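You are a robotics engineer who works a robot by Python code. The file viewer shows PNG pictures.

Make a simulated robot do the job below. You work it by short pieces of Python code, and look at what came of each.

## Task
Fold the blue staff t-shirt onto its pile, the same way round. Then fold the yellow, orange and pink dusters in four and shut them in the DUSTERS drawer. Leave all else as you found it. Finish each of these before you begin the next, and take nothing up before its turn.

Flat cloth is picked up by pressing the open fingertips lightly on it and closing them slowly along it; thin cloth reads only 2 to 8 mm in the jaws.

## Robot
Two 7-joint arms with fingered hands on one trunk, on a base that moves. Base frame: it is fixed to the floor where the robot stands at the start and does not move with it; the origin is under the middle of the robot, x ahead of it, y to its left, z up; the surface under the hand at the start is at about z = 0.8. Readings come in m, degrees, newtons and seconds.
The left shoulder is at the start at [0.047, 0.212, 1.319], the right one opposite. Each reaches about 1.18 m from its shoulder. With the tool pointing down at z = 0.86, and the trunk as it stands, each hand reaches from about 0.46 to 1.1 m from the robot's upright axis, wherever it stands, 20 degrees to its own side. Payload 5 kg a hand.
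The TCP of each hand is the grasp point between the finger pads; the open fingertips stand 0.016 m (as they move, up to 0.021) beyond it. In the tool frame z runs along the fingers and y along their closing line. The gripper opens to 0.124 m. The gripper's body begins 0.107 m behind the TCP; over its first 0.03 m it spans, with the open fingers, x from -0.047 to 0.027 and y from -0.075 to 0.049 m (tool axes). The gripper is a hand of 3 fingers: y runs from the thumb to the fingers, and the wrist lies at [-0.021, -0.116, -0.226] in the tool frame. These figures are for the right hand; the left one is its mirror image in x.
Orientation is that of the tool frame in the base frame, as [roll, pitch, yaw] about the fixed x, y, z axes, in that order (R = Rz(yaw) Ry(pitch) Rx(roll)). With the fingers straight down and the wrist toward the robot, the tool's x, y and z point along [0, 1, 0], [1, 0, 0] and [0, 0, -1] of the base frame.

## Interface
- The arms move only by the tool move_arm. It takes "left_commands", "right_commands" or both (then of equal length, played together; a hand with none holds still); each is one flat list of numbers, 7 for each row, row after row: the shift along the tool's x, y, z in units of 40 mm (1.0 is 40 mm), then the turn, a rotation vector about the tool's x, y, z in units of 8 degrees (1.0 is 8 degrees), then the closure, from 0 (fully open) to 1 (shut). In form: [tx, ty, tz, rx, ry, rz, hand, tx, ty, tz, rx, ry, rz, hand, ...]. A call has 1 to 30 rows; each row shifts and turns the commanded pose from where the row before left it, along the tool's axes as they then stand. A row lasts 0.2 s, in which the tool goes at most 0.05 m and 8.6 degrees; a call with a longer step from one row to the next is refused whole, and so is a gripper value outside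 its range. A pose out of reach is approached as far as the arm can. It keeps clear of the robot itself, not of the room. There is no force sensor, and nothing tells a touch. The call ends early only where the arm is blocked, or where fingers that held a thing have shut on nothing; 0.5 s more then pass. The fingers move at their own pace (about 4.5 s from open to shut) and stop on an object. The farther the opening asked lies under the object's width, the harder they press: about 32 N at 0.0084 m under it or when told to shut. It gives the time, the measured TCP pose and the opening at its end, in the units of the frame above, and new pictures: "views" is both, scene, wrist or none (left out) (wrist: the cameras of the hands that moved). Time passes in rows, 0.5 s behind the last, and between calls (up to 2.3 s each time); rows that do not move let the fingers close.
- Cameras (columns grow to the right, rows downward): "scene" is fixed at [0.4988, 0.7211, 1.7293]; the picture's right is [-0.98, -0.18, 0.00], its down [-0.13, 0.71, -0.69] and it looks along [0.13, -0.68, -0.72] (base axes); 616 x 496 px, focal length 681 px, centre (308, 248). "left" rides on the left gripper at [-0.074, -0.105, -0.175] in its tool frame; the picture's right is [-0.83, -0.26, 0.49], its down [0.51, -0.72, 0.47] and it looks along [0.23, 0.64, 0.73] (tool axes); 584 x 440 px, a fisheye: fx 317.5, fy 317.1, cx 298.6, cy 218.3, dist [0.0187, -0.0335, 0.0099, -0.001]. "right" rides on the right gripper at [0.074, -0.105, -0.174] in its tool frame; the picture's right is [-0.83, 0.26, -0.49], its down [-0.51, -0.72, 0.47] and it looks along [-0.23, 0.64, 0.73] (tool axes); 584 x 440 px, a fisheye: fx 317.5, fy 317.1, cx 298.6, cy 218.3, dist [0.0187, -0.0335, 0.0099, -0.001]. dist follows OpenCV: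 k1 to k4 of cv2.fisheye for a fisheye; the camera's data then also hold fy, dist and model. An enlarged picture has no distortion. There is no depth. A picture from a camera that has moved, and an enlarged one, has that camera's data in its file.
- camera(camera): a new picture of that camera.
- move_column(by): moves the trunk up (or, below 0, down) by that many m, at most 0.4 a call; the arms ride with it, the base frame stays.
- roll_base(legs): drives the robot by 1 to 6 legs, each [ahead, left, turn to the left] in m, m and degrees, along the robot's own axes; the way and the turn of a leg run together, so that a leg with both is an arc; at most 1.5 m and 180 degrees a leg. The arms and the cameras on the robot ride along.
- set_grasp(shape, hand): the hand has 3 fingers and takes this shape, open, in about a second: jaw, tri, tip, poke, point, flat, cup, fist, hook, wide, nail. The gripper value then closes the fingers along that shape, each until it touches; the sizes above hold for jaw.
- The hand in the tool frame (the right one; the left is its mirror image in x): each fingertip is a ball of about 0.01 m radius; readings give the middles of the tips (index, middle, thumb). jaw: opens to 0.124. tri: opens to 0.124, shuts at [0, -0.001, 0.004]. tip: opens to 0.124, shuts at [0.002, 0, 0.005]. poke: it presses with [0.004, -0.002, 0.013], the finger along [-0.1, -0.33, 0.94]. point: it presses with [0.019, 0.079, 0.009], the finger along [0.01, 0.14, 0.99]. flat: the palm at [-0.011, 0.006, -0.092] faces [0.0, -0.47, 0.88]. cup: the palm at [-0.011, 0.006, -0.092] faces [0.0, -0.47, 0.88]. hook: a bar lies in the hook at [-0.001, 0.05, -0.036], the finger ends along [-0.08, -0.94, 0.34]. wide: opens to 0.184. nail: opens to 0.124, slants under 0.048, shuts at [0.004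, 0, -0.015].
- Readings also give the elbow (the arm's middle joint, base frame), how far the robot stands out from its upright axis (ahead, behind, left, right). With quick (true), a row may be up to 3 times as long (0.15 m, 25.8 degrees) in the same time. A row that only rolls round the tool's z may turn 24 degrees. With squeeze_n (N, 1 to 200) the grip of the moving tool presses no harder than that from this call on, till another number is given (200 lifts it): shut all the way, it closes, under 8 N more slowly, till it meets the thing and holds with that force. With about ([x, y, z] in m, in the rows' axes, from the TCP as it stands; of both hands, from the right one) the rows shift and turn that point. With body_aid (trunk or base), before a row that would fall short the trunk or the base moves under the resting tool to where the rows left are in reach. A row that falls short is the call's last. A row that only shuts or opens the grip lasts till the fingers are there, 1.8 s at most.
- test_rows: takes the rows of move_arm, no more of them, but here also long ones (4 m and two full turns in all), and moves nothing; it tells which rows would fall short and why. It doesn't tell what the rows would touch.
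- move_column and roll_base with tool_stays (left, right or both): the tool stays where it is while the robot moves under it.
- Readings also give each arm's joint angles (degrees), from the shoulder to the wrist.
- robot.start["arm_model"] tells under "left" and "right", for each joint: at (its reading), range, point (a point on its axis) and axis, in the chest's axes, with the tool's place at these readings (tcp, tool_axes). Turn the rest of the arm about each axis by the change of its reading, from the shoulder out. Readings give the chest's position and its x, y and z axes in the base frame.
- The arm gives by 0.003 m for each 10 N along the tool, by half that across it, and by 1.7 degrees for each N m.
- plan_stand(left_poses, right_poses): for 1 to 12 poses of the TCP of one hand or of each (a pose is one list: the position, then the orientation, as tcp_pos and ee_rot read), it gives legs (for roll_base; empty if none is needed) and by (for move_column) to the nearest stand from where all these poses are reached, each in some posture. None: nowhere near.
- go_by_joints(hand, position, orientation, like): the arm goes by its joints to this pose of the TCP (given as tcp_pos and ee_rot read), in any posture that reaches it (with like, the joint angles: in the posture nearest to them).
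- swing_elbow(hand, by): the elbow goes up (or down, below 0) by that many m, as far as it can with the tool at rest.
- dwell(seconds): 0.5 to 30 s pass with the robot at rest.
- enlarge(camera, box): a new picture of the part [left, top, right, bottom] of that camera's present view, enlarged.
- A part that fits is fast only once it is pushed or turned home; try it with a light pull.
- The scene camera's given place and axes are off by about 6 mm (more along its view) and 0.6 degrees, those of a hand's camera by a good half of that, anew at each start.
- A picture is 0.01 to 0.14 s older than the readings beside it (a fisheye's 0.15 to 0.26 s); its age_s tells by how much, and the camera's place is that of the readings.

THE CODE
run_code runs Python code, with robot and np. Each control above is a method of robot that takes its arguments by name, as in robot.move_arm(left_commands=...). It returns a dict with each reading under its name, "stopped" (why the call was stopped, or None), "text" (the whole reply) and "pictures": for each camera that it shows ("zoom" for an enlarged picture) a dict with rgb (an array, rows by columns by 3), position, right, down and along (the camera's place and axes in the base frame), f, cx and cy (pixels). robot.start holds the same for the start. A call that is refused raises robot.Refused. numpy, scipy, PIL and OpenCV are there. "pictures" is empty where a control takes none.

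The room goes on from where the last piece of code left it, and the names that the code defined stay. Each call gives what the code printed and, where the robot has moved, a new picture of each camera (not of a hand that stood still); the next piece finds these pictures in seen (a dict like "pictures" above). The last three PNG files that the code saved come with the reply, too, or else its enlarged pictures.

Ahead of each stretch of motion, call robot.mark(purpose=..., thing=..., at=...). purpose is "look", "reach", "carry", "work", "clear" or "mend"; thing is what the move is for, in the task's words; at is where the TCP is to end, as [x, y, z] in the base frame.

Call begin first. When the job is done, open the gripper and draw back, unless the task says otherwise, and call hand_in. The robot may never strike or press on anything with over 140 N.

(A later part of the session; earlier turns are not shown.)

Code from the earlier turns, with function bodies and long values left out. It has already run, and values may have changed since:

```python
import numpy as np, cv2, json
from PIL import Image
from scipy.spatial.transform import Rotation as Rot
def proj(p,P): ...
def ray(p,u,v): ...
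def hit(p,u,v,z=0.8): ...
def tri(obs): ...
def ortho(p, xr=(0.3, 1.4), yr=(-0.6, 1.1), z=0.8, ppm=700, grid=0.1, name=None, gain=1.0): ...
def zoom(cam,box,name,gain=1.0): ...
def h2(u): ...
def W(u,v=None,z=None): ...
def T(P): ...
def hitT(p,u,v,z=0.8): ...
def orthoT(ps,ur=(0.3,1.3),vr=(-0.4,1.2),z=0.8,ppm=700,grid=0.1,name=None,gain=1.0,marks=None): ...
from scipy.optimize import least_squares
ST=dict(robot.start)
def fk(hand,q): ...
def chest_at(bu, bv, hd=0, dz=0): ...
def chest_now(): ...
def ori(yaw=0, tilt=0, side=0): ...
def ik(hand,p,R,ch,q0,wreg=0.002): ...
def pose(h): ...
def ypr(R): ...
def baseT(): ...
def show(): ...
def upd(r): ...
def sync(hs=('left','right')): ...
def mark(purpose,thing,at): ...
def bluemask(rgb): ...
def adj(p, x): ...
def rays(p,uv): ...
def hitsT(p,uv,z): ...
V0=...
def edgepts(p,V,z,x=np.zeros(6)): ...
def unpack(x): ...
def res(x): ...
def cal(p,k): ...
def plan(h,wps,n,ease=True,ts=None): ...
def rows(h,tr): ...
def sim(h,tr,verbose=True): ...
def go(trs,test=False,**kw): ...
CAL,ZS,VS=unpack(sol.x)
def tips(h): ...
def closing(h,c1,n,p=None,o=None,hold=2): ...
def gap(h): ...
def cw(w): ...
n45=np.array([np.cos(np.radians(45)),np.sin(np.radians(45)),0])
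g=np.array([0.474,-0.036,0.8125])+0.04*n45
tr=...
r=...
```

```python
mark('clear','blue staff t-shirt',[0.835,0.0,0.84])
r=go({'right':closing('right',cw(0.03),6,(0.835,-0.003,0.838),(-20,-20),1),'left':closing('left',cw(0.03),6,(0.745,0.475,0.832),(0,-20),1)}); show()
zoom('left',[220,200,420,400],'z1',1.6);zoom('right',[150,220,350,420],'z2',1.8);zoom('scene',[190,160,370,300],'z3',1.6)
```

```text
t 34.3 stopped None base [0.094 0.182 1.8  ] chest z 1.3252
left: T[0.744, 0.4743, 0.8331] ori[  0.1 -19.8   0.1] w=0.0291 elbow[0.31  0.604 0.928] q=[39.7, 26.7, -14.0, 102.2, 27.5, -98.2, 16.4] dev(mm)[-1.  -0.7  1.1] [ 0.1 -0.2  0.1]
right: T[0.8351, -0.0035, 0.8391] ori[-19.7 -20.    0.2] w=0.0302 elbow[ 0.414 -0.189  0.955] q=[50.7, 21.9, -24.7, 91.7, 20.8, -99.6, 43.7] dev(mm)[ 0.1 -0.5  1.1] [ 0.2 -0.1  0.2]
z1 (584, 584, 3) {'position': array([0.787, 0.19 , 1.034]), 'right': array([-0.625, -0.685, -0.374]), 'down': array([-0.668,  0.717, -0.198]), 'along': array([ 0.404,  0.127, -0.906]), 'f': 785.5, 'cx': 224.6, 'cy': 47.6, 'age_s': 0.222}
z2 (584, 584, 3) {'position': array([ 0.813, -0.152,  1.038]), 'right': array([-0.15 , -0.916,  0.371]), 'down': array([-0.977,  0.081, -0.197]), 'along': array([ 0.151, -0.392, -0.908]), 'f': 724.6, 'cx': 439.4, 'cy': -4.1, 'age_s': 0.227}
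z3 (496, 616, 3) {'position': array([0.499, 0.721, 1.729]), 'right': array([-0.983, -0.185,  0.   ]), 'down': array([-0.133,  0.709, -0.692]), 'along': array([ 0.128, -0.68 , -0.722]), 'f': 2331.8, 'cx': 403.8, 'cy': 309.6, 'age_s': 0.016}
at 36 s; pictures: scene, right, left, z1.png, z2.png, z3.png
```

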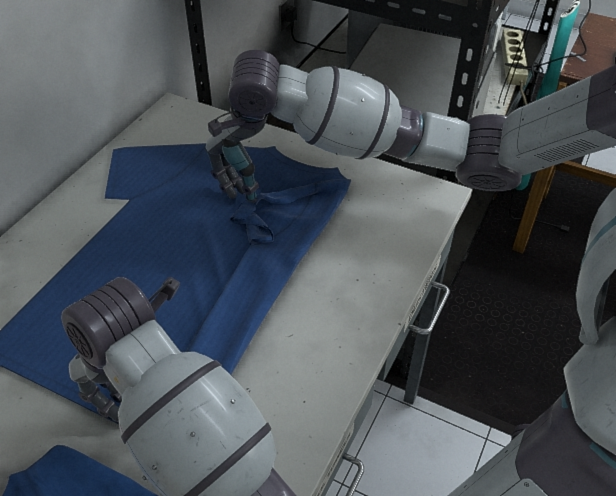

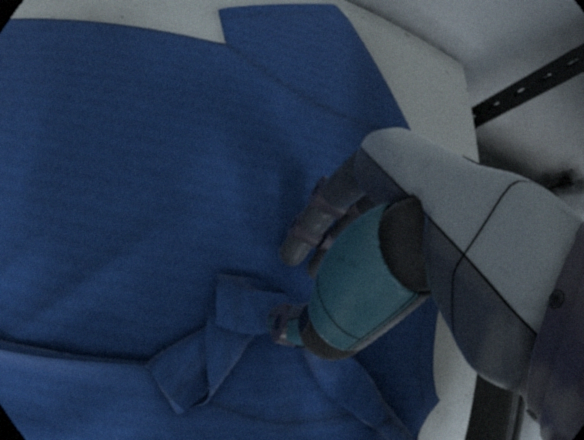

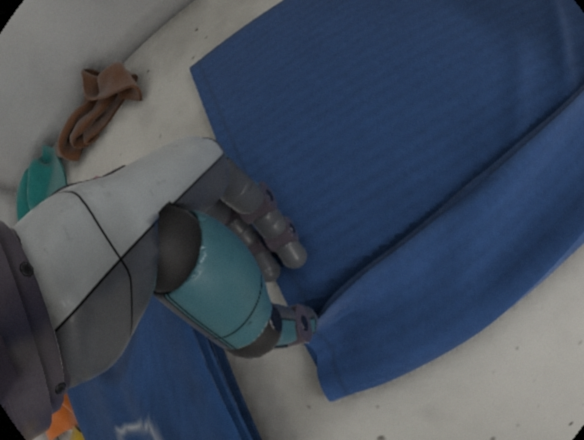

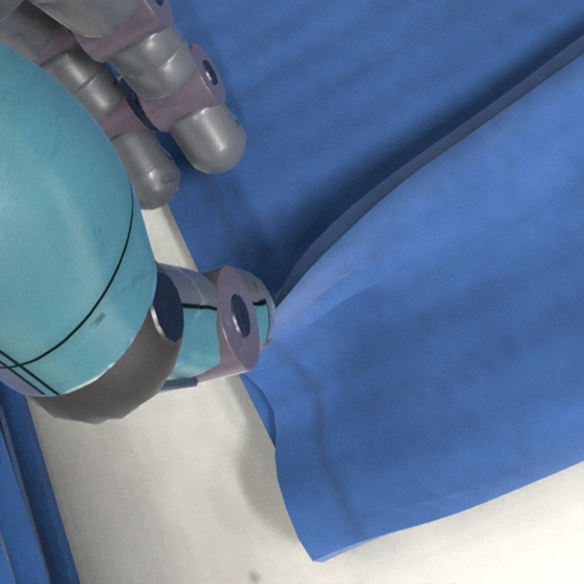

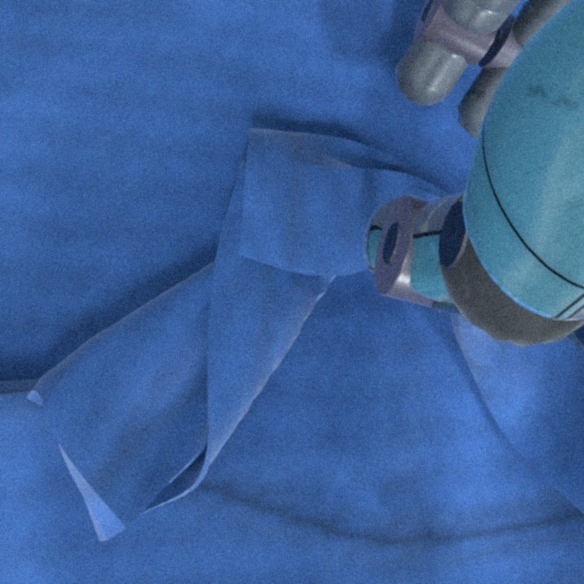

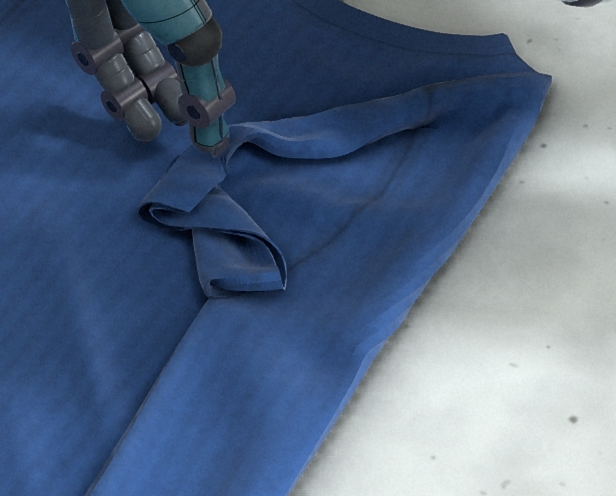

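```python
for du in (0,0.05,0.08):
    cp,cR=chest_now(); ch=(cp+[du,0,0],cR); print('du',du)
    for h,p,o in [('left',(1.027,0.465,0.812),(-90,0)),('left',(1.027,0.465,0.812),(-70,0)),('left',(1.027,0.465,0.812),(90,0)),('left',(0.84,0.465,0.83),(-90,0,30)),('left',(0.84,0.465,0.83),(-90,0,-30)),
                  ('right',(1.115,0.035,0.812),(-59,0)),('right',(1.14,-0.01,0.812),(70,0)),('right',(1.14,-0.01,0.812),(0,0)),('right',(1.14,-0.01,0.812),(-45,0))]:
        q,e,er,P=ik(h,p,ori(*o),ch,ST[h+'_joint angles']);print(h,p,o,q.round(0),round(e,3),round(er,1),'elbow',P[3],'wrist',P[5],'z',ori(*o)[:,2])
```

```text
du 0
left (1.027, 0.465, 0.812) (-90, 0) [  84.   13.  -26.   17.   64.  -86. -102.] 0.051 2.4 elbow [0.569 0.496 1.154] wrist [0.995 0.565 1.054] z [ 0.  0. -1.]
left (1.027, 0.465, 0.812) (-70, 0) [ 89.  11. -23.   5.  64. -72. -92.] 0.017 0.6 elbow [0.584 0.48  1.188] wrist [0.991 0.574 1.042] z [ 0.  0. -1.]
left (1.027, 0.465, 0.812) (90, 0) [ 82.  -2. -15.  19. -24. -86.  99.] 0.0 0.0 elbow [0.575 0.379 1.137] wrist [1.005 0.349 1.038] z [ 0.  0. -1.]
left (0.84, 0.465, 0.83) (-90, 0, 30) [ 45.  39. -25.  90.  76. -64. -88.] 0.0 0.0 elbow [0.318 0.687 0.991] wrist [0.746 0.581 1.036] z [ 0.5    0.    -0.866]
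left (0.84, 0.465, 0.83) (-90, 0, -30) [  78.   16.  -27.   25.   68. -110.  -81.] 0.0 0.0 elbow [0.542 0.521 1.109] wrist [0.971 0.581 1.015] z [-0.5   -0.    -0.866]
right (1.115, 0.035, 0.812) (-59, 0) [ 83.  -3. -32.  20. -10. -72.  82.] 0.025 1.5 elbow [0.585 0.023 1.139] wrist [1.008 0.116 1.043] z [ 0.  0. -1.]
right (1.14, -0.01, 0.812) (70, 0) [ 90.   7. -28.   5.  65. -67. -86.] 0.094 3.4 elbow [ 0.606 -0.057  1.194] wrist [ 1.025 -0.095  1.053] z [ 0.  0. -1.]
right (1.14, -0.01, 0.812) (0, 0) [ 87.   4. -29.   9.  27. -39.   4.] 0.001 0.1 elbow [ 0.601 -0.032  1.173] wrist [ 1.023 -0.031  1.038] z [ 0.  0. -1.]
right (1.14, -0.01, 0.812) (-45, 0) [ 83.   1. -32.  20.  -5. -62.  67.] 0.023 1.3 elbow [ 0.588 -0.011  1.14 ] wrist [1.016 0.053 1.042] z [ 0.  0. -1.]
du 0.05
left (1.027, 0.465, 0.812) (-90, 0) [  84.   14.  -27.   17.   67.  -86. -102.] 0.009 0.4 elbow [0.615 0.503 1.148] wrist [1.038 0.578 1.041] z [ 0.  0. -1.]
left (1.027, 0.465, 0.812) (-70, 0) [ 73.  18. -22.  38.  64. -79. -77.] 0.0 0.0 elbow [0.568 0.54  1.077] wrist [1.007 0.581 1.038] z [ 0.  0. -1.]
left (1.027, 0.465, 0.812) (90, 0) [ 68.   1. -14.  47. -25. -99.  93.] 0.0 0.0 elbow [0.566 0.404 1.033] wrist [1.006 0.349 1.038] z [ 0.  0. -1.]
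left (0.84, 0.465, 0.83) (-90, 0, 30) [ 39.  43. -23.  98.  76. -62. -85.] 0.0 0.0 elbow [0.325 0.712 0.992] wrist [0.746 0.581 1.036] z [ 0.5    0.    -0.866]
left (0.84, 0.465, 0.83) (-90, 0, -30) [  67.   23.  -28.   49.   78. -112.  -69.] 0.0 0.0 elbow [0.529 0.576 1.045] wrist [0.971 0.581 1.015] z [-0.5   -0.    -0.866]
right (1.115, 0.035, 0.812) (-59, 0) [ 77.  -0. -31.  33. -11. -80.  81.] 0.0 0.0 elbow [ 0.615 -0.     1.09 ] wrist [1.037 0.123 1.037] z [ 0.  0. -1.]
right (1.14, -0.01, 0.812) (70, 0) [ 84.  11. -29.  17.  67. -70. -80.] 0.05 1.8 elbow [ 0.64  -0.089  1.151] wrist [ 1.07  -0.109  1.046] z [ 0.  0. -1.]
right (1.14, -0.01, 0.812) (0, 0) [ 71.  13. -31.  45.  22. -55.  16.] 0.0 0.0 elbow [ 0.589 -0.112  1.058] wrist [ 1.024 -0.031  1.037] z [ 0.  0. -1.]
right (1.14, -0.01, 0.812) (-45, 0) [ 76.   5. -31.  35.  -5. -71.  67.] 0.0 0.0 elbow [ 0.613 -0.041  1.086] wrist [1.043 0.057 1.037] z [ 0.  0. -1.]
du 0.08
left (1.027, 0.465, 0.812) (-90, 0) [ 76.  18. -26.  32.  68. -89. -95.] 0.0 0.0 elbow [0.612 0.535 1.098] wrist [1.048 0.581 1.038] z [ 0.  0. -1.]
left (1.027, 0.465, 0.812) (-70, 0) [ 67.  21. -22.  49.  65. -81. -72.] 0.0 0.0 elbow [0.565 0.563 1.044] wrist [1.007 0.581 1.038] z [ 0.  0. -1.]
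left (1.027, 0.465, 0.812) (90, 0) [  63.    2.  -14.   57.  -26. -103.   91.] 0.0 0.0 elbow [0.569 0.411 1.   ] wrist [1.006 0.349 1.038] z [ 0.  0. -1.]
left (0.84, 0.465, 0.83) (-90, 0, 30) [ 35.  45. -22. 102.  76. -60. -83.] 0.0 0.0 elbow [0.329 0.726 0.996] wrist [0.746 0.581 1.036] z [ 0.5    0.    -0.866]
left (0.84, 0.465, 0.83) (-90, 0, -30) [  62.   26.  -28.   58.   80. -112.  -65.] 0.0 0.0 elbow [0.529 0.598 1.024] wrist [0.971 0.581 1.015] z [-0.5   -0.    -0.866]
right (1.115, 0.035, 0.812) (-59, 0) [ 71.   3. -31.  46. -11. -87.  81.] 0.0 0.0 elbow [ 0.619 -0.025  1.047] wrist [1.037 0.123 1.037] z [ 0.  0. -1.]
right (1.14, -0.01, 0.812) (70, 0) [ 84.  11. -30.  17.  68. -70. -81.] 0.023 0.8 elbow [ 0.668 -0.094  1.149] wrist [ 1.098 -0.118  1.042] z [ 0.  0. -1.]
right (1.14, -0.01, 0.812) (0, 0) [ 67.  16. -31.  55.  21. -59.  19.] 0.0 0.0 elbow [ 0.593 -0.135  1.031] wrist [ 1.024 -0.031  1.037] z [ 0.  0. -1.]
right (1.14, -0.01, 0.812) (-45, 0) [ 70.   8. -31.  48.  -5. -77.  66.] 0.0 0.0 elbow [ 0.617 -0.066  1.046] wrist [1.043 0.057 1.037] z [ 0.  0. -1.]
at 36 s; pictures: none, as the robot has not moved
```

```python
tr={'right':plan('right',[((0.865,-0.005,0.826),(-20,0),cw(0.03)),((0.915,-0.005,0.826),(-20,3),None),((0.98,0.01,0.875),(-40,0),cw(0.06)),((1.05,0.018,0.875),(-59,0),None)],22,ts=[0.2,0.42,0.72,1]),
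    'left':plan('left',[((0.77,0.475,0.825),(0,0),cw(0.03)),((0.82,0.475,0.825),(3,3),None),((0.89,0.465,0.875),(45,0),cw(0.06)),((0.955,0.46,0.875),(90,0),None)],22,ts=[0.2,0.42,0.72,1])}
r=go(tr,test=True)
if 'short' not in r['text']:
    mark('reach','blue staff t-shirt',[1.05,0.018,0.875])
    r=go(tr); show()
    p=robot.camera(camera='scene')['pictures']['scene']
    orthoT([cal(p,'scene')],ur=(0.4,1.25),vr=(-0.3,0.65),z=ZS+0.003,ppm=1000,name='a.png',gain=1.4)
```

```text
right ik worst 0.0002 end q [ 73.   3. -28.  49. -12. -90.  76.] elbow [ 0.552 -0.031  1.067] min elbow z 0.938 rack 0.137 max v 0.106
left ik worst 0.0001 end q [  65.   -1.   -8.   60.  -34. -106.   85.] elbow [0.501 0.387 1.014] min elbow z 0.904 rack 0.649 max v 0.608
right max step 0.019 4.4
left max step 0.02 8.2
every row is in reach
left fingertips at the last pose, as now bent (base frame): [[1.059, 0.199, 0.872], [1.035, 0.207, 0.872], [1.036, 0.153, 0.874]]
right fingertips at the last pose, as now bent (base frame): [[1.029, -0.295, 0.871], [1.005, -0.301, 0.871], [1.007, -0.248, 0.873]]
t 43.9 stopped None base [0.094 0.182 1.7  ] chest z 1.3247
left: T[0.9537, 0.4588, 0.8767] ori[89.8 -0.   0.2] w=0.0582 elbow[0.503 0.41  1.016] q=[65.6, 1.9, -13.9, 60.4, -26.9, -108.4, 87.7] dev(mm)[-1.3 -1.2  1.7] [ 0.   0.2 -0.2]
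right: T[1.049, 0.0174, 0.8758] ori[-59.2  -0.2  -0.1] w=0.0583 elbow[ 0.552 -0.03   1.066] q=[73.2, 3.1, -26.8, 49.1, -12.5, -90.7, 75.7] dev(mm)[-1.  -0.6  0.8] [ 0.1  0.2 -0.2]
at 44 s; pictures: scene, right, left, a.png
```

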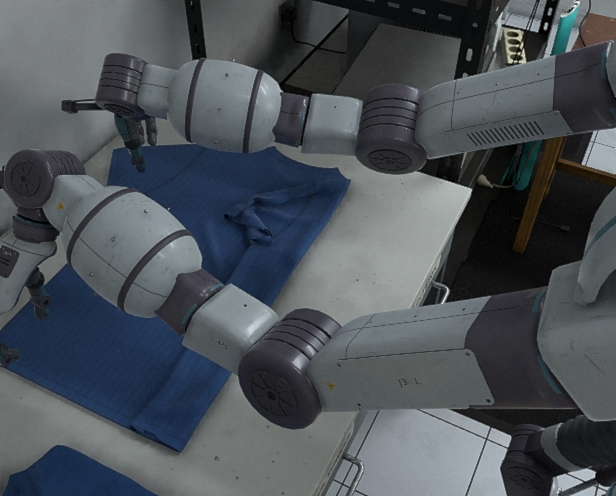

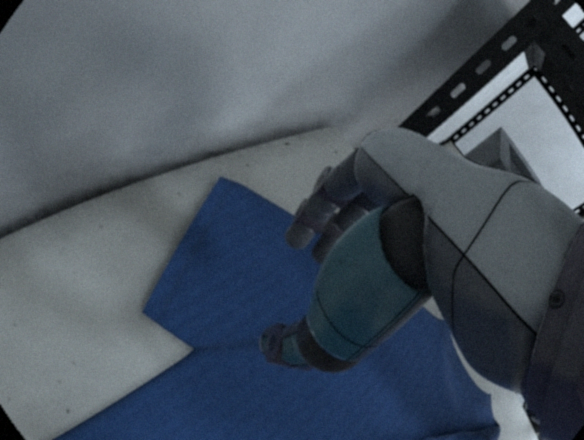

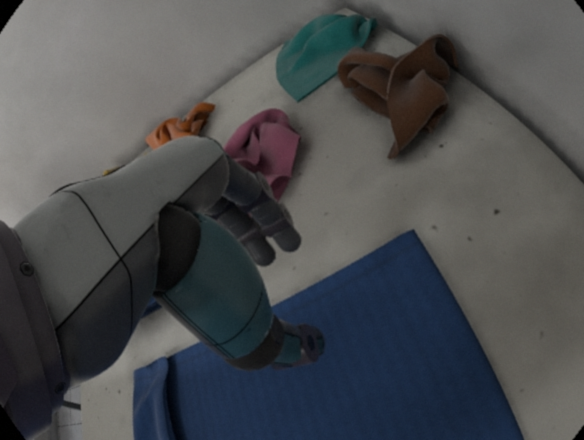

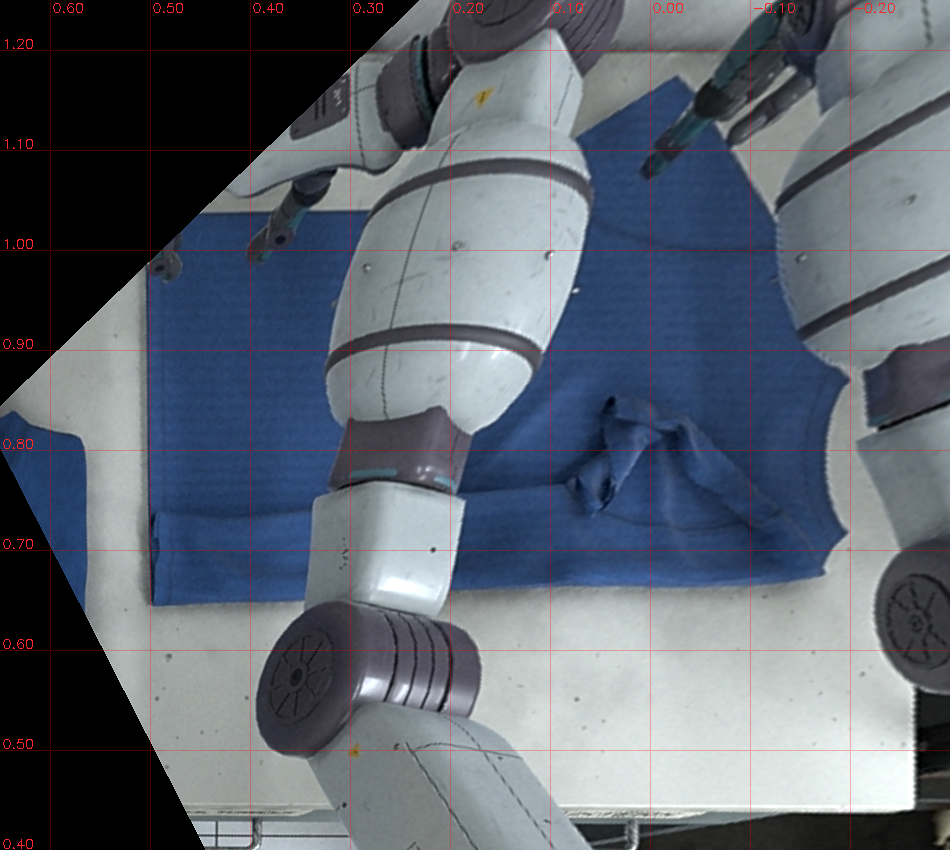

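```python
P5=dict(seen)
zoom('scene',[110,370,230,470],'z3',1.7)
a=orthoT([cal(P5['left'],'left')],ur=(0.6,1.25),vr=(0.3,1.1),z=ZS,ppm=900,gain=1.4,name='a.png')
b=orthoT([cal(P5['right'],'right')],ur=(0.95,1.3),vr=(-0.15,0.2),z=ZS,ppm=1600,grid=0.05,gain=1.7,name='b.png')
```

```text
z3 (496, 616, 3) {'position': array([0.499, 0.721, 1.729]), 'right': array([-0.983, -0.185,  0.   ]), 'down': array([-0.133,  0.709, -0.692]), 'along': array([ 0.128, -0.68 , -0.722]), 'f': 3379.6, 'cx': 992.5, 'cy': -605.1, 'age_s': 0.044}
at 44 s; pictures: z3.png, a.png, b.png
```

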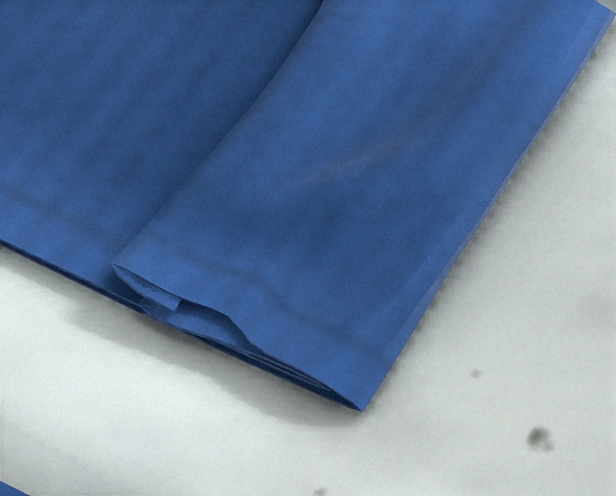

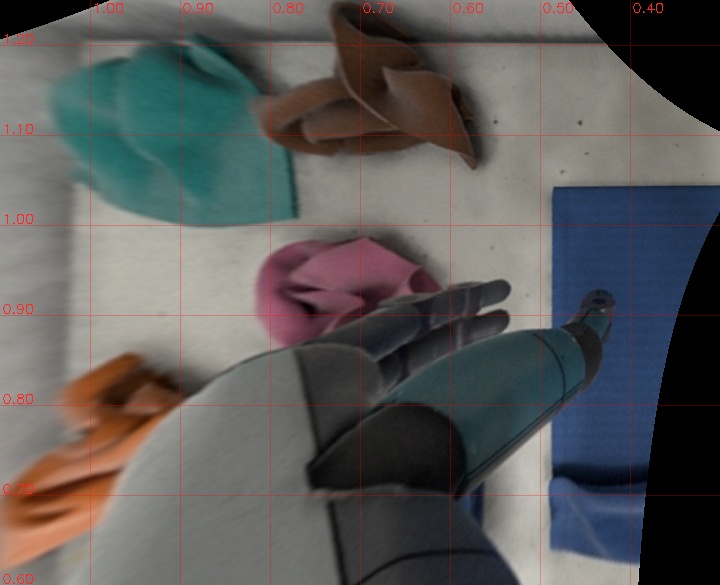

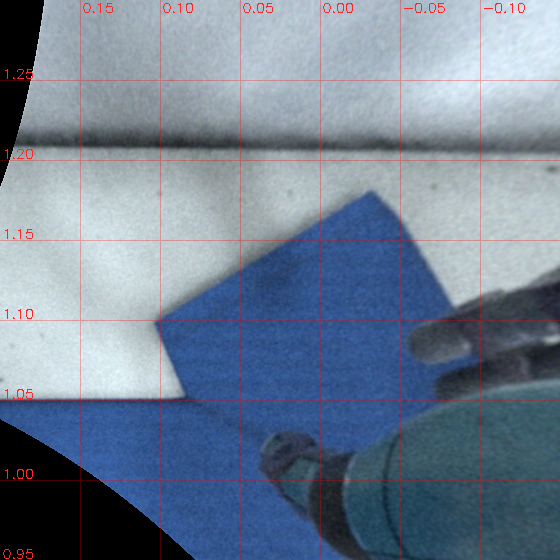

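```python
def drawtips(p,hs,gain=1.6,k=None):
    im=np.clip(p['rgb'].astype(float)*gain,0,255).astype(np.uint8).copy()
    for q,col in [(p,(255,0,0))]+([(cal(p,k),(0,255,0))] if k else []):
        for h in hs:
            for t in tips(h):
                c=proj(q,W(t)); d=(W(t)-q['position'])@q['along']; 
                cv2.circle(im,(int(round(c[0])),int(round(c[1]))),int(q['f']*0.01/d),col,1)
    return im
pl=zoom('left',[230,200,360,390],'z1');pr=zoom('right',[224,200,354,390],'z2')
Image.fromarray(np.hstack([drawtips(pl,['left'],1.8,'left'),drawtips(pr,['right'],2.2,'right')])).save('a.png')
p1=zoom('scene',[0,280,110,380],'z1');p2=zoom('scene',[90,100,200,190],'z2')
Image.fromarray(np.hstack([drawtips(p1,['left'],1.8,'scene'),drawtips(p2,['right'],1.8,'scene')])).save('b.png')
orthoT([P5['left']],ur=(0.6,1.25),vr=(0.3,1.1),z=0.8,ppm=700,gain=1.4,name='c.png');
```

```text
z1 (584, 584, 3) {'position': array([1.085, 0.056, 1.051]), 'right': array([ 0.723, -0.482, -0.496]), 'down': array([-0.69 , -0.551, -0.469]), 'along': array([-0.047,  0.681, -0.731]), 'f': 873.2, 'cx': 303.3, 'cy': 50.9, 'age_s': 0.241}
z2 (584, 584, 3) {'position': array([ 1.059, -0.153,  1.05 ]), 'right': array([-0.733, -0.467,  0.494]), 'down': array([-0.677,  0.569, -0.467]), 'along': array([-0.062, -0.677, -0.733]), 'f': 870.3, 'cx': 322.5, 'cy': 51.1, 'age_s': 0.237}
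z1 (496, 616, 3) {'position': array([0.499, 0.721, 1.729]), 'right': array([-0.983, -0.185,  0.   ]), 'down': array([-0.133,  0.709, -0.692]), 'along': array([ 0.128, -0.68 , -0.722]), 'f': 3379.6, 'cx': 1527.7, 'cy': -158.7, 'age_s': 0.044}
z2 (496, 616, 3) {'position': array([0.499, 0.721, 1.729]), 'right': array([-0.983, -0.185,  0.   ]), 'down': array([-0.133,  0.709, -0.692]), 'along': array([ 0.128, -0.68 , -0.722]), 'f': 3755.1, 'cx': 1206.3, 'cy': 815.6, 'age_s': 0.044}
at 44 s; pictures: z2.png, b.png, c.png
```

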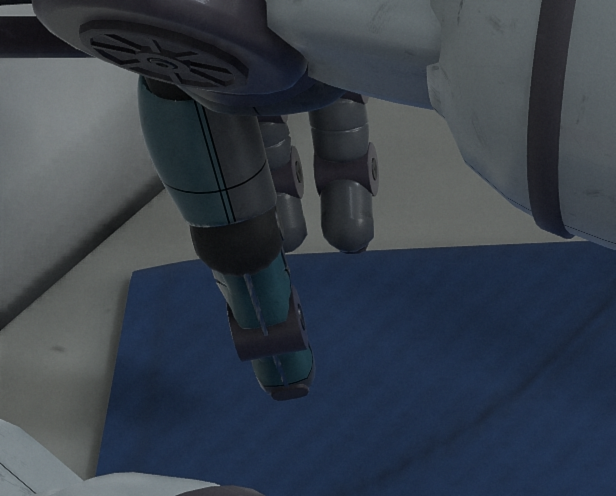

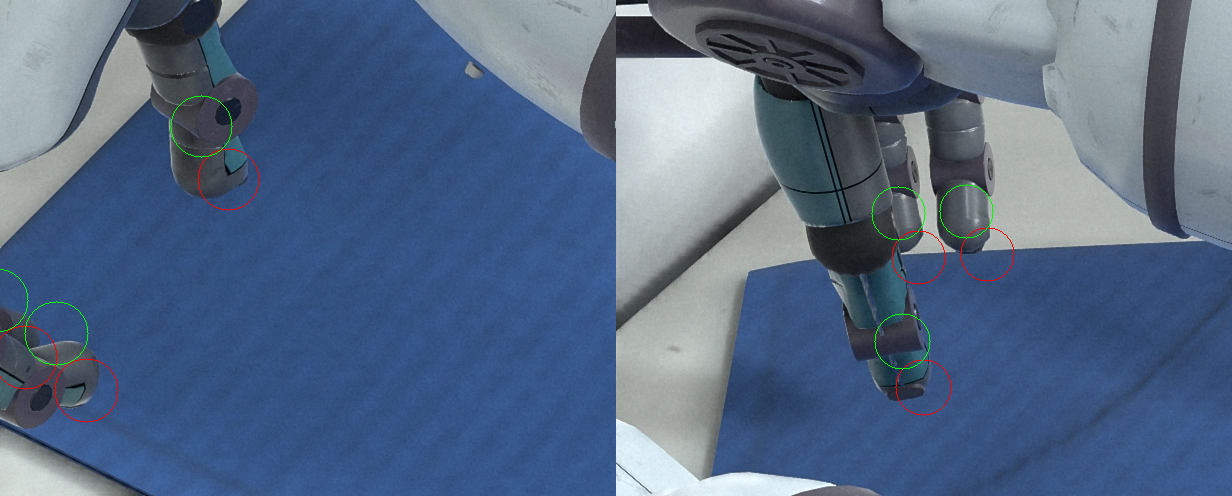

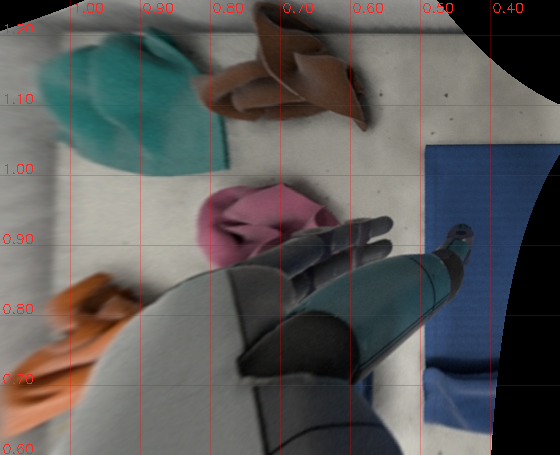

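```python
Image.fromarray(np.hstack([drawtips(pl,['left'],1.8,'left'),drawtips(pr,['right'],2.2,'right')])).save('a.png')
TIP5={h:tips(h) for h in('left','right')}
```

```text
at 44 s; pictures: a.png
```

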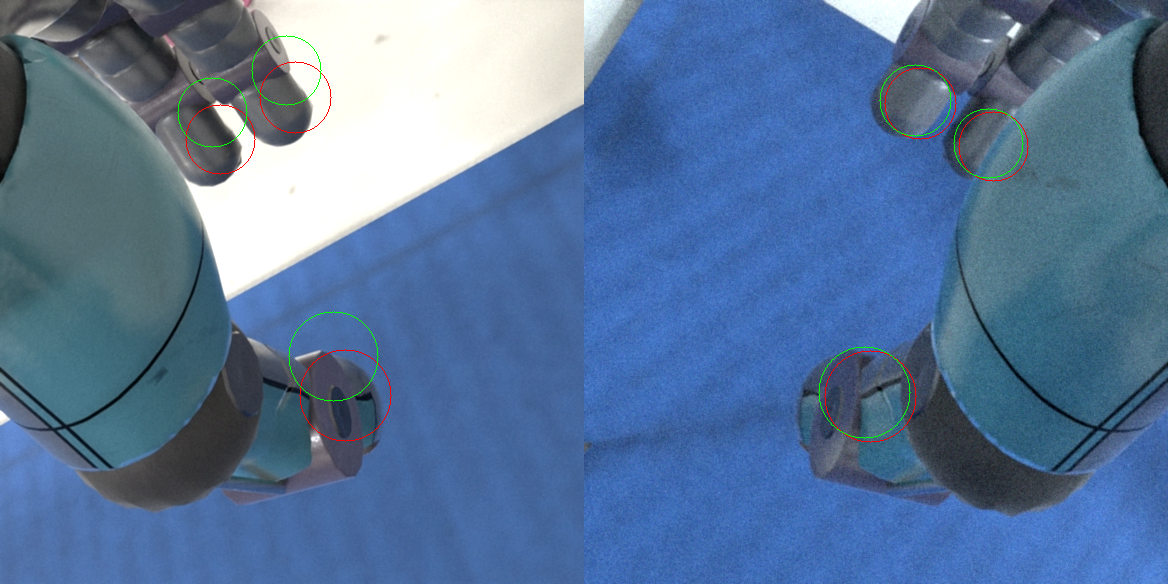

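```python
TIPOBS=[('left',pl,TIP5['left'][0],(279,112),0.001),('left',pl,TIP5['left'][1],(207,151),0.001),('left',pl,TIP5['left'][2],(336,406),0.0015),
('right',pr,TIP5['right'][0],(325,106),0.001),('right',pr,TIP5['right'][1],(396,146),0.001),('right',pr,TIP5['right'][2],(258,402),0.0015),
('scene',p1,TIP5['left'][2],(208,163),0.003),('scene',p1,TIP5['left'][1],(68,373),0.003),('scene',p2,TIP5['right'][1],(347,227),0.003),('scene',p2,TIP5['right'][0],(282,225),0.003),('scene',p2,TIP5['right'][2],(284,372),0.003)]
def res2(x):
    c,z,V=unpack(x); r_=res(x); r_[43:]*=0.25
    out=[r_,[(z-0.802)/0.001]]
    for k,p,X,uv,sg in TIPOBS:
        q=adj(p,c[k]); d=(W(X)-q['position'])@q['along']; out.append((proj(q,W(X))-uv)*d/q['f']/sg)
    return np.concatenate(out)
sol=least_squares(res2,np.r_[np.zeros(18),0.802,V0.ravel()],loss='soft_l1',x_scale=0.01)
CAL,ZS,VS=unpack(sol.x)
print({k:np.r_[v[:3]*1000,np.degrees(v[3:])] for k,v in CAL.items()},ZS);print(sol.fun[-22:].round(1))
a=orthoT([cal(P5['left'],'left')],ur=(0.6,1.1),vr=(0.35,0.6),z=ZS,ppm=1400,grid=0.05,gain=1.4)
b=orthoT([cal(P5['right'],'right')],ur=(0.75,1.25),vr=(-0.1,0.15),z=ZS,ppm=1400,grid=0.05,gain=1.7)
Image.fromarray(np.hstack([a,b])).save('a.png')
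orthoT([cal(P5['scene'],'scene')],ur=(0.4,1.25),vr=(-0.3,0.65),z=ZS,ppm=1000,name='b.png',gain=1.4);
```

```text
{'scene': array([-0.023,  0.091,  0.088, -0.271,  0.332, -0.169]), 'right': array([ 3.437, -1.56 ,  0.032, -0.209,  0.142,  0.46 ]), 'left': array([ 3.467, -2.741, -1.813,  0.152,  0.038,  0.2  ])} 0.8014983843839016
[ 0.9 -0.9  0.2 -0.1 -0.9  0.2 -0.9 -0.2 -0.2  0.4  1.8 -0.3 -0.3 -0.3 -0.6 -0.3  0.3  0.7 -0.2  1.2  0.1 -0.8]
at 44 s; pictures: a.png, b.png
```

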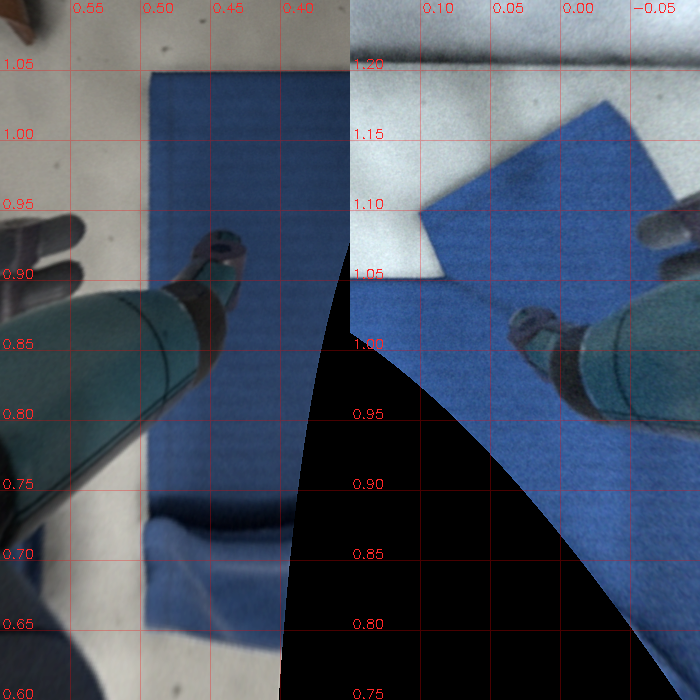

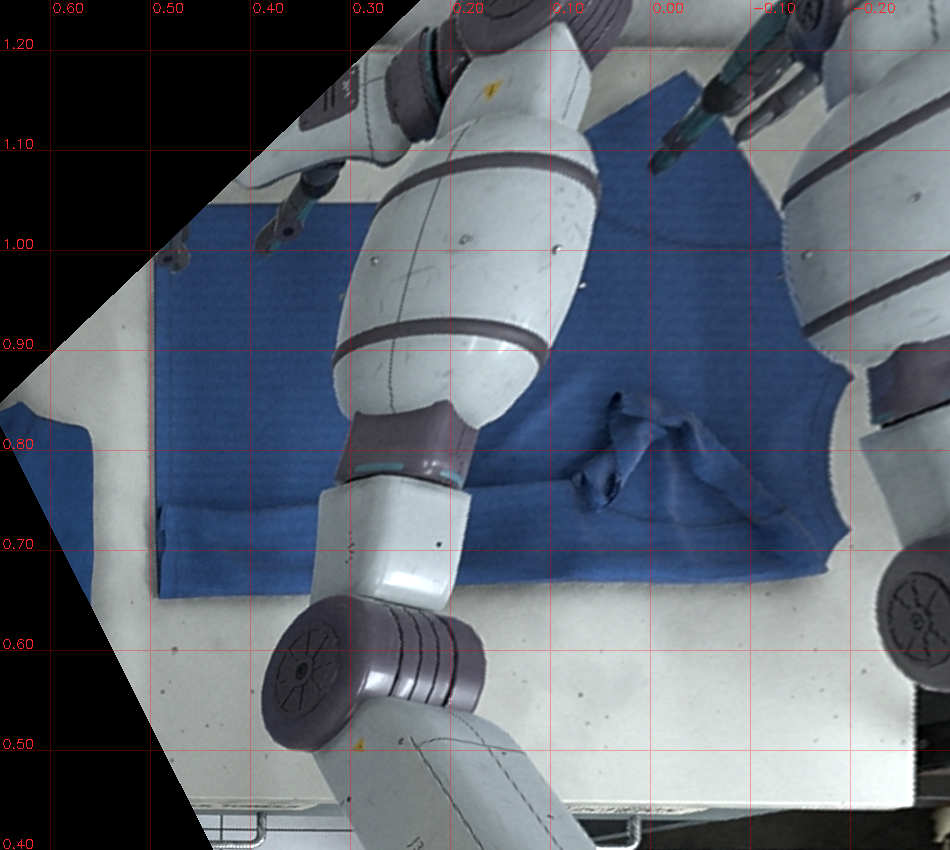

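```python
mark('reach','blue staff t-shirt',[1.12,0.01,0.875])
r=upd(robot.roll_base(legs=[[0.07,-0.01,0]])); sync(); show()
if not r['stopped']:
    gL=np.array([1.033,0.447,0.8125]); gR=np.array([1.135,0.006,0.8125])
    tr={'left':plan('left',[(gL+[0,0,0.025],(90,1.3),cw(0.05)),(gL,None,None)],8,ts=[0.55,1]),'right':plan('right',[(gR+[0,0,0.025],(-59,1.3),cw(0.06)),(gR,None,None)],8,ts=[0.55,1])}
    r=go(tr,test=True)
    if 'short' not in r['text']:
        mark('reach','blue staff t-shirt',gR)
        r=go(tr); show()
        zoom('left',[210,190,400,400],'z1',1.6);zoom('right',[180,190,370,400],'z2',1.9)
```

```text
t 45.6 stopped None base [0.161 0.172 1.5  ] chest z 1.3251
left: T[1.0229, 0.4514, 0.8781] ori[89.9  0.1 -0.1] w=0.0582 elbow[0.572 0.402 1.016] q=[65.5, 1.9, -13.9, 60.6, -27.0, -108.4, 87.9] dev(mm)[0. 0. 0.] [0. 0. 0.]
right: T[1.119, 0.0102, 0.8781] ori[-59.2  -0.1   0. ] w=0.0583 elbow[ 0.622 -0.037  1.066] q=[73.3, 3.1, -26.8, 49.0, -12.4, -90.6, 75.7] dev(mm)[0. 0. 0.] [0. 0. 0.]
left ik worst 0.0002 end q [  66.    0.  -15.   51.  -28. -101.   93.] elbow [0.574 0.39  1.018] min elbow z 1.017 rack 0.631 max v 0.4
right ik worst 0.0002 end q [ 75.   1. -28.  35. -14. -80.  80.] elbow [ 0.629 -0.016  1.081] min elbow z 1.07 rack 0.27 max v 0.099
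left max step 0.011 0.3
right max step 0.012 0.4
every row is in reach
left fingertips at the last pose, as now bent (base frame): [[1.136, 0.18, 0.807], [1.113, 0.187, 0.807], [1.106, 0.105, 0.808]]
right fingertips at the last pose, as now bent (base frame): [[1.112, -0.343, 0.807], [1.088, -0.35, 0.807], [1.083, -0.269, 0.808]]
t 47.6 stopped None base [0.161 0.172 1.5  ] chest z 1.3249
left: T[1.0338, 0.4468, 0.8124] ori[90.   1.1  0.2] w=0.0485 elbow[0.575 0.389 1.018] q=[65.8, 0.3, -14.0, 50.8, -27.9, -101.0, 92.6] dev(mm)[ 0.8 -0.2 -0.1] [-0.2  0.2  0. ]
right: T[1.1355, 0.0061, 0.8124] ori[-59.1   1.1   0.1] w=0.0587 elbow[ 0.63  -0.016  1.079] q=[75.1, 0.6, -27.5, 35.5, -14.4, -80.1, 79.8] dev(mm)[ 0.5  0.1 -0.1] [ 0.2  0.  -0.1]
z1 (584, 584, 3) {'position': array([1.158, 0.019, 0.985]), 'right': array([ 0.727, -0.47 , -0.501]), 'down': array([-0.685, -0.546, -0.482]), 'along': array([-0.047,  0.694, -0.719]), 'f': 766.2, 'cx': 272.5, 'cy': 70.7, 'age_s': 0.232}
z2 (584, 584, 3) {'position': array([ 1.137, -0.184,  0.984]), 'right': array([-0.737, -0.458,  0.497]), 'down': array([-0.674,  0.557, -0.485]), 'along': array([-0.055, -0.693, -0.719]), 'f': 754.3, 'cx': 362.1, 'cy': 70.6, 'age_s': 0.228}
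at 48 s; pictures: scene, right, left, z1.png, z2.png
```

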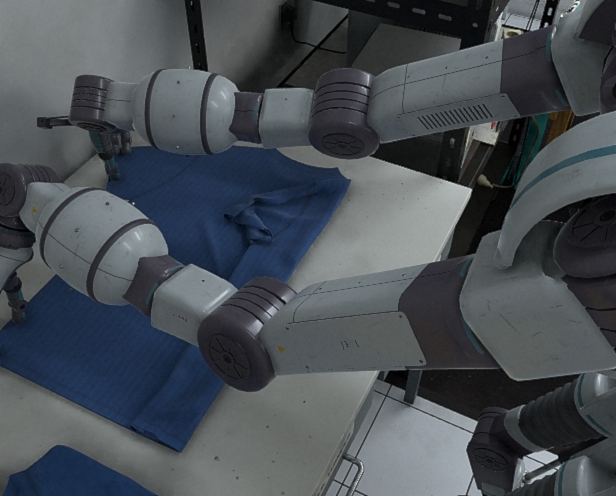

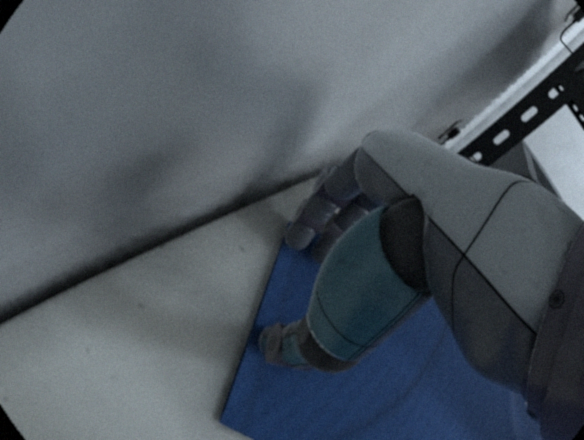

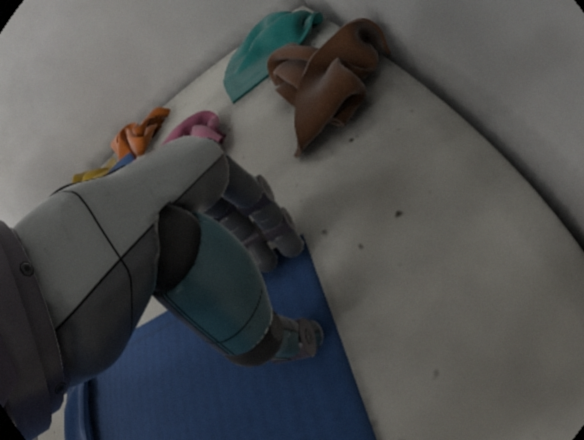

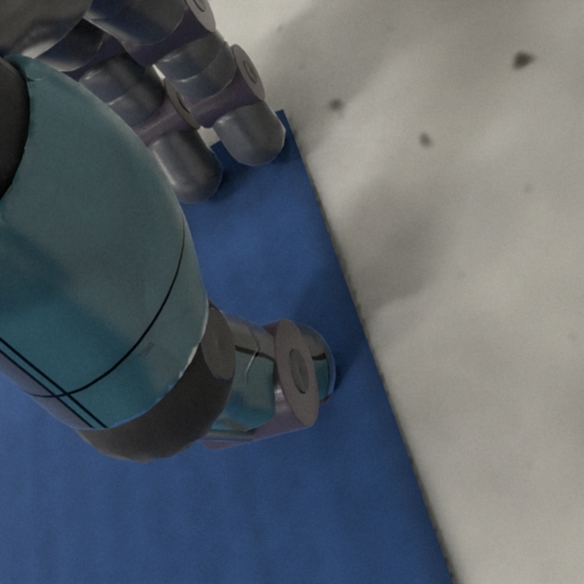

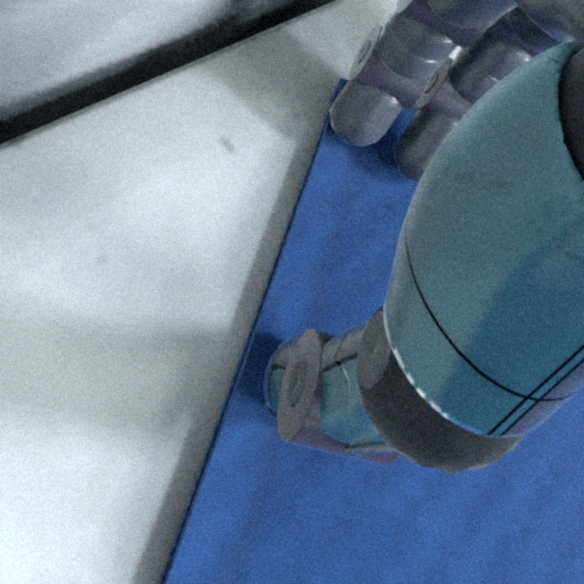

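```python
print(ST['left_fingertips'],ST['right_fingertips'])
nR=np.array([np.cos(np.radians(-59)),np.sin(np.radians(-59)),0])
mark('reach','blue staff t-shirt',gR)
r=go({'left':closing('left',1.0,14,gL+[0,-0.015,-0.002],None,1),'right':closing('right',1.0,14,gR+[0,0,-0.002]-0.0*nR,None,1)}); show(); print(ST['left_fingertips'],ST['right_fingertips'],gap('left'),gap('right'))
zoom('left',[230,210,390,370],'z1',1.8);zoom('right',[200,210,360,370],'z2',2.0)
```

```text
[[-0.0096, 0.035, 0.0045], [0.0161, 0.0336, 0.0055], [0.0005, -0.0359, 0.0045]] [[0.0091, 0.0387, 0.0048], [-0.0159, 0.0394, 0.0055], [-0.0004, -0.0397, 0.0026]]
t 51.1 stopped None base [0.161 0.172 1.5  ] chest z 1.3248
left: T[1.0334, 0.4312, 0.8106] ori[89.9  1.2  0.2] w=0.0078 elbow[0.576 0.379 1.019] q=[65.9, -0.8, -14.3, 50.3, -28.4, -101.3, 93.4] dev(mm)[ 0.4 -0.8  0.1] [-0.1  0.2 -0.1]
right: T[1.1355, 0.0059, 0.811] ori[-59.1   1.1   0.1] w=0.0067 elbow[ 0.63  -0.015  1.08 ] q=[75.1, 0.6, -27.5, 35.2, -14.5, -79.9, 79.8] dev(mm)[ 0.5 -0.1  0.5] [ 0.2  0.  -0.1]
[[-0.0095, 0.0126, 0.0044], [0.0152, 0.0103, 0.0025], [-0.001, -0.0042, -0.0003]] [[0.0097, 0.0124, 0.0041], [-0.0159, 0.0074, 0.0017], [0.0026, -0.0022, 0.0004]] [0.019 0.022] [0.017 0.021]
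z1 (584, 584, 3) {'position': array([1.154, 0.004, 0.983]), 'right': array([ 0.727, -0.47 , -0.501]), 'down': array([-0.685, -0.545, -0.483]), 'along': array([-0.046,  0.695, -0.718]), 'f': 1042.4, 'cx': 248.5, 'cy': 27.7, 'age_s': 0.243}
z2 (584, 584, 3) {'position': array([ 1.137, -0.184,  0.983]), 'right': array([-0.738, -0.457,  0.497]), 'down': array([-0.673,  0.557, -0.486]), 'along': array([-0.054, -0.693, -0.719]), 'f': 1037.5, 'cx': 362.5, 'cy': 27.6, 'age_s': 0.231}
at 52 s; pictures: scene, right, left, z1.png, z2.png
```

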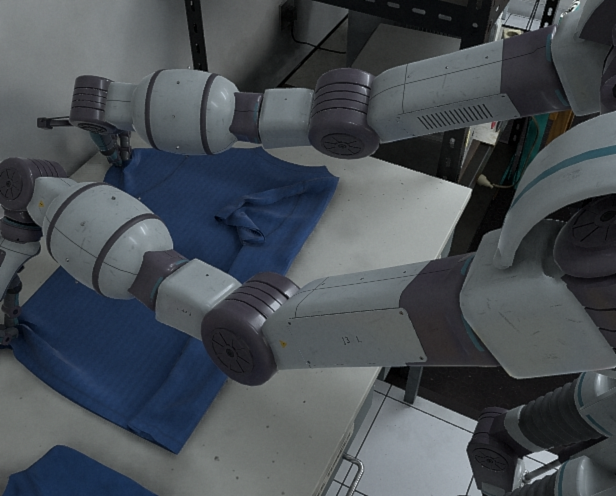

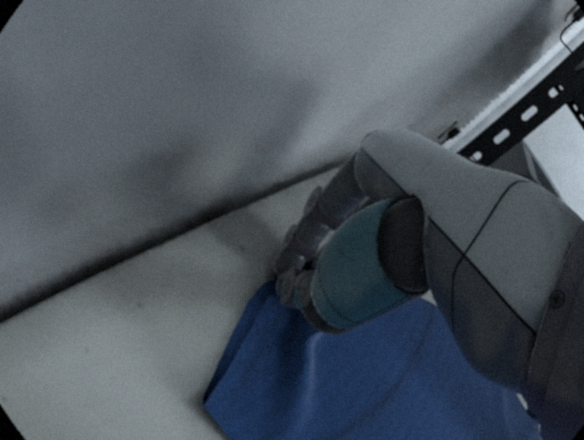

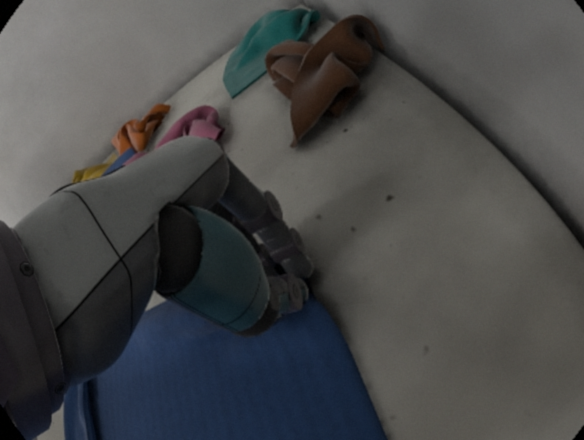

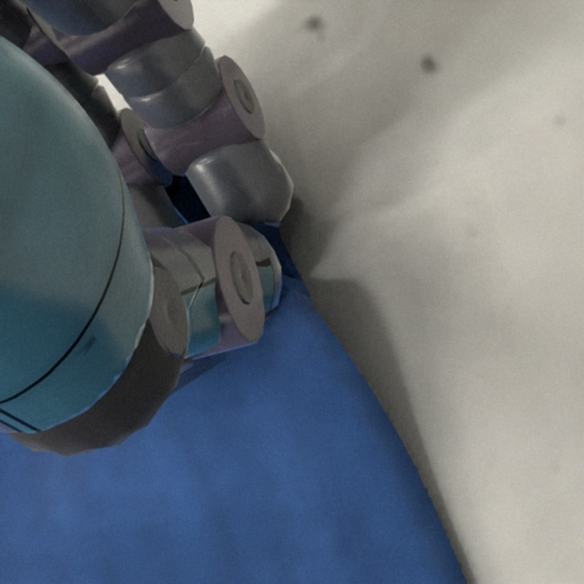

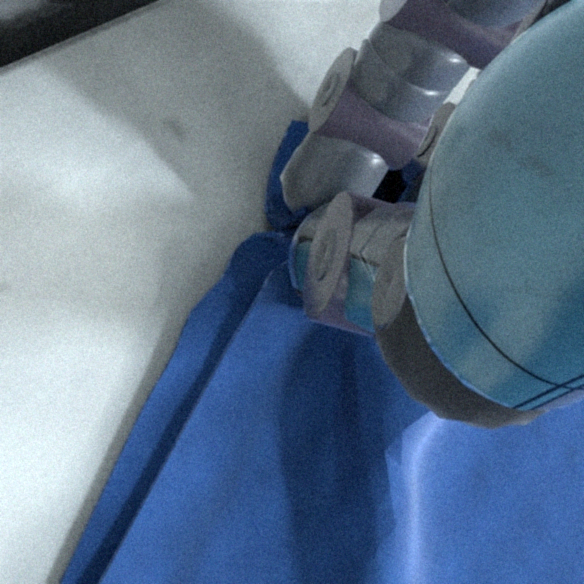

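```python
P6=dict(seen)
def smap(name='a.png',z=None,ur=(0.4,1.25),vr=(-0.3,0.65),ppm=1000,gain=1.4,grid=0.1,p=None,**k):
    if p is None: p=robot.camera(camera='scene')['pictures']['scene']
    orthoT([cal(p,'scene')],ur=ur,vr=vr,z=z or ZS,ppm=ppm,name=name,gain=gain,grid=grid,**k); return p
smap(p=P6['scene']);
```

```text
at 52 s; pictures: a.png
```

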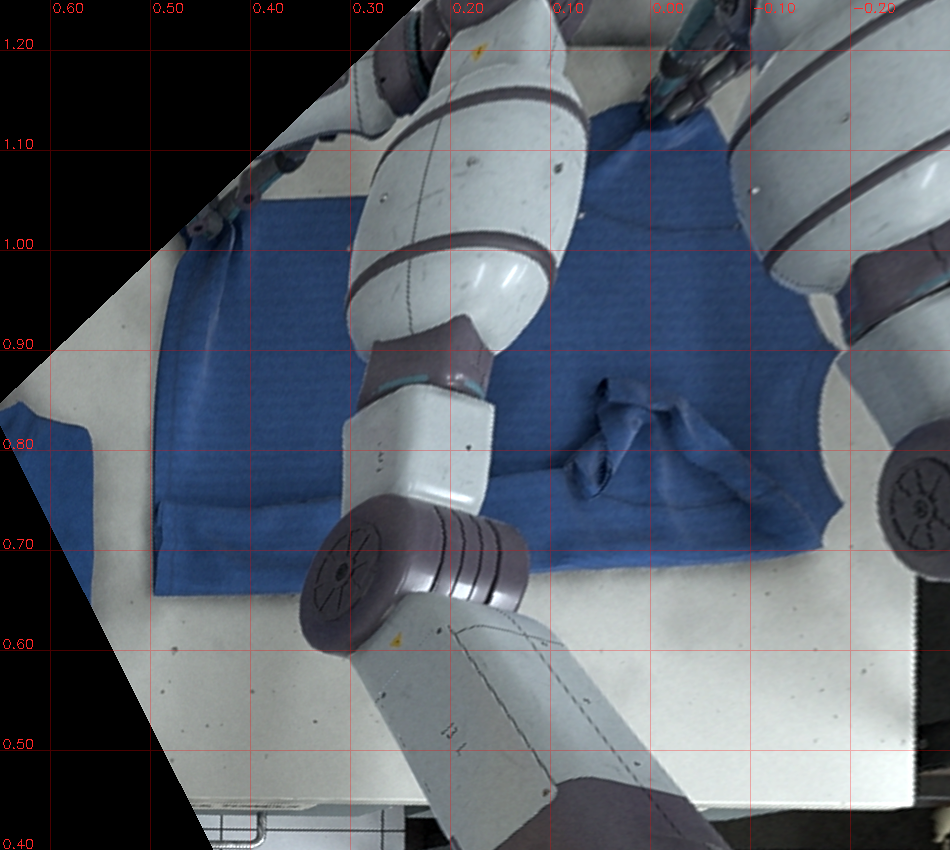

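```python
def orv(yaw,phi,tilt=0):
    # orientation ori(yaw,tilt) then leaned so that fingertips point toward +u by phi
    return Rot.from_euler('y',-phi,degrees=True).as_matrix()@ori(yaw,tilt)
print(orv(90,30)[:,2])
tr={'left':plan('left',[((1.0,0.432,0.862),orv(90,5),None),((0.928,0.434,0.908),orv(90,15),None)],12,ts=[0.45,1]),
    'right':plan('right',[((1.075,0.003,0.90),orv(-66,5),None),((0.947,-0.002,0.985),orv(-82,15),None)],12,ts=[0.45,1])}
r=go(tr,test=True)
if 'short' not in r['text']:
    mark('work','blue staff t-shirt',[0.947,-0.002,0.985])
    r=go(tr); show(); print(gap('left'),gap('right'))
```

```text
[ 0.5    0.    -0.866]
left ik worst 0.0001 end q [  48.    4.  -15.   94.  -31. -112.   91.] elbow [0.466 0.418 0.92 ] min elbow z 0.92 rack 0.617 max v 0.418
right ik worst 0.0 end q [  52.   -6.  -10.   96.  -43. -112.   77.] elbow [0.5   0.023 0.939] min elbow z 0.939 rack 0.233 max v 0.11
left max step 0.015 1.9
right max step 0.028 3.6
every row is in reach
left fingertips at the last pose, as now bent (base frame): [[1.027, 0.169, 0.906], [1.002, 0.173, 0.901], [1.012, 0.157, 0.907]]
right fingertips at the last pose, as now bent (base frame): [[0.922, -0.277, 0.983], [0.895, -0.268, 0.978], [0.913, -0.263, 0.984]]
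t 56.7 stopped None base [0.161 0.172 1.5  ] chest z 1.3249
left: T[0.9284, 0.4337, 0.9085] ori[ 90.    0.1 -15. ] w=0.0011 elbow[0.468 0.418 0.921] q=[48.5, 4.3, -14.8, 93.9, -30.4, -111.9, 90.7] dev(mm)[ 0.4 -0.3  0.5] [0.1 0.  0. ]
right: T[0.9481, -0.0022, 0.9847] ori[-82.3   1.8  14.9] w=0.0 elbow[ 0.51  -0.012  0.942] q=[52.8, -1.2, -14.3, 96.2, -37.4, -115.2, 81.3] dev(mm)[ 1.1 -0.2 -0.3] [ 0.2 -0.  -0. ]
[0.017 0.019] [0.016 0.02 ]
at 57 s; pictures: scene, right, left
```

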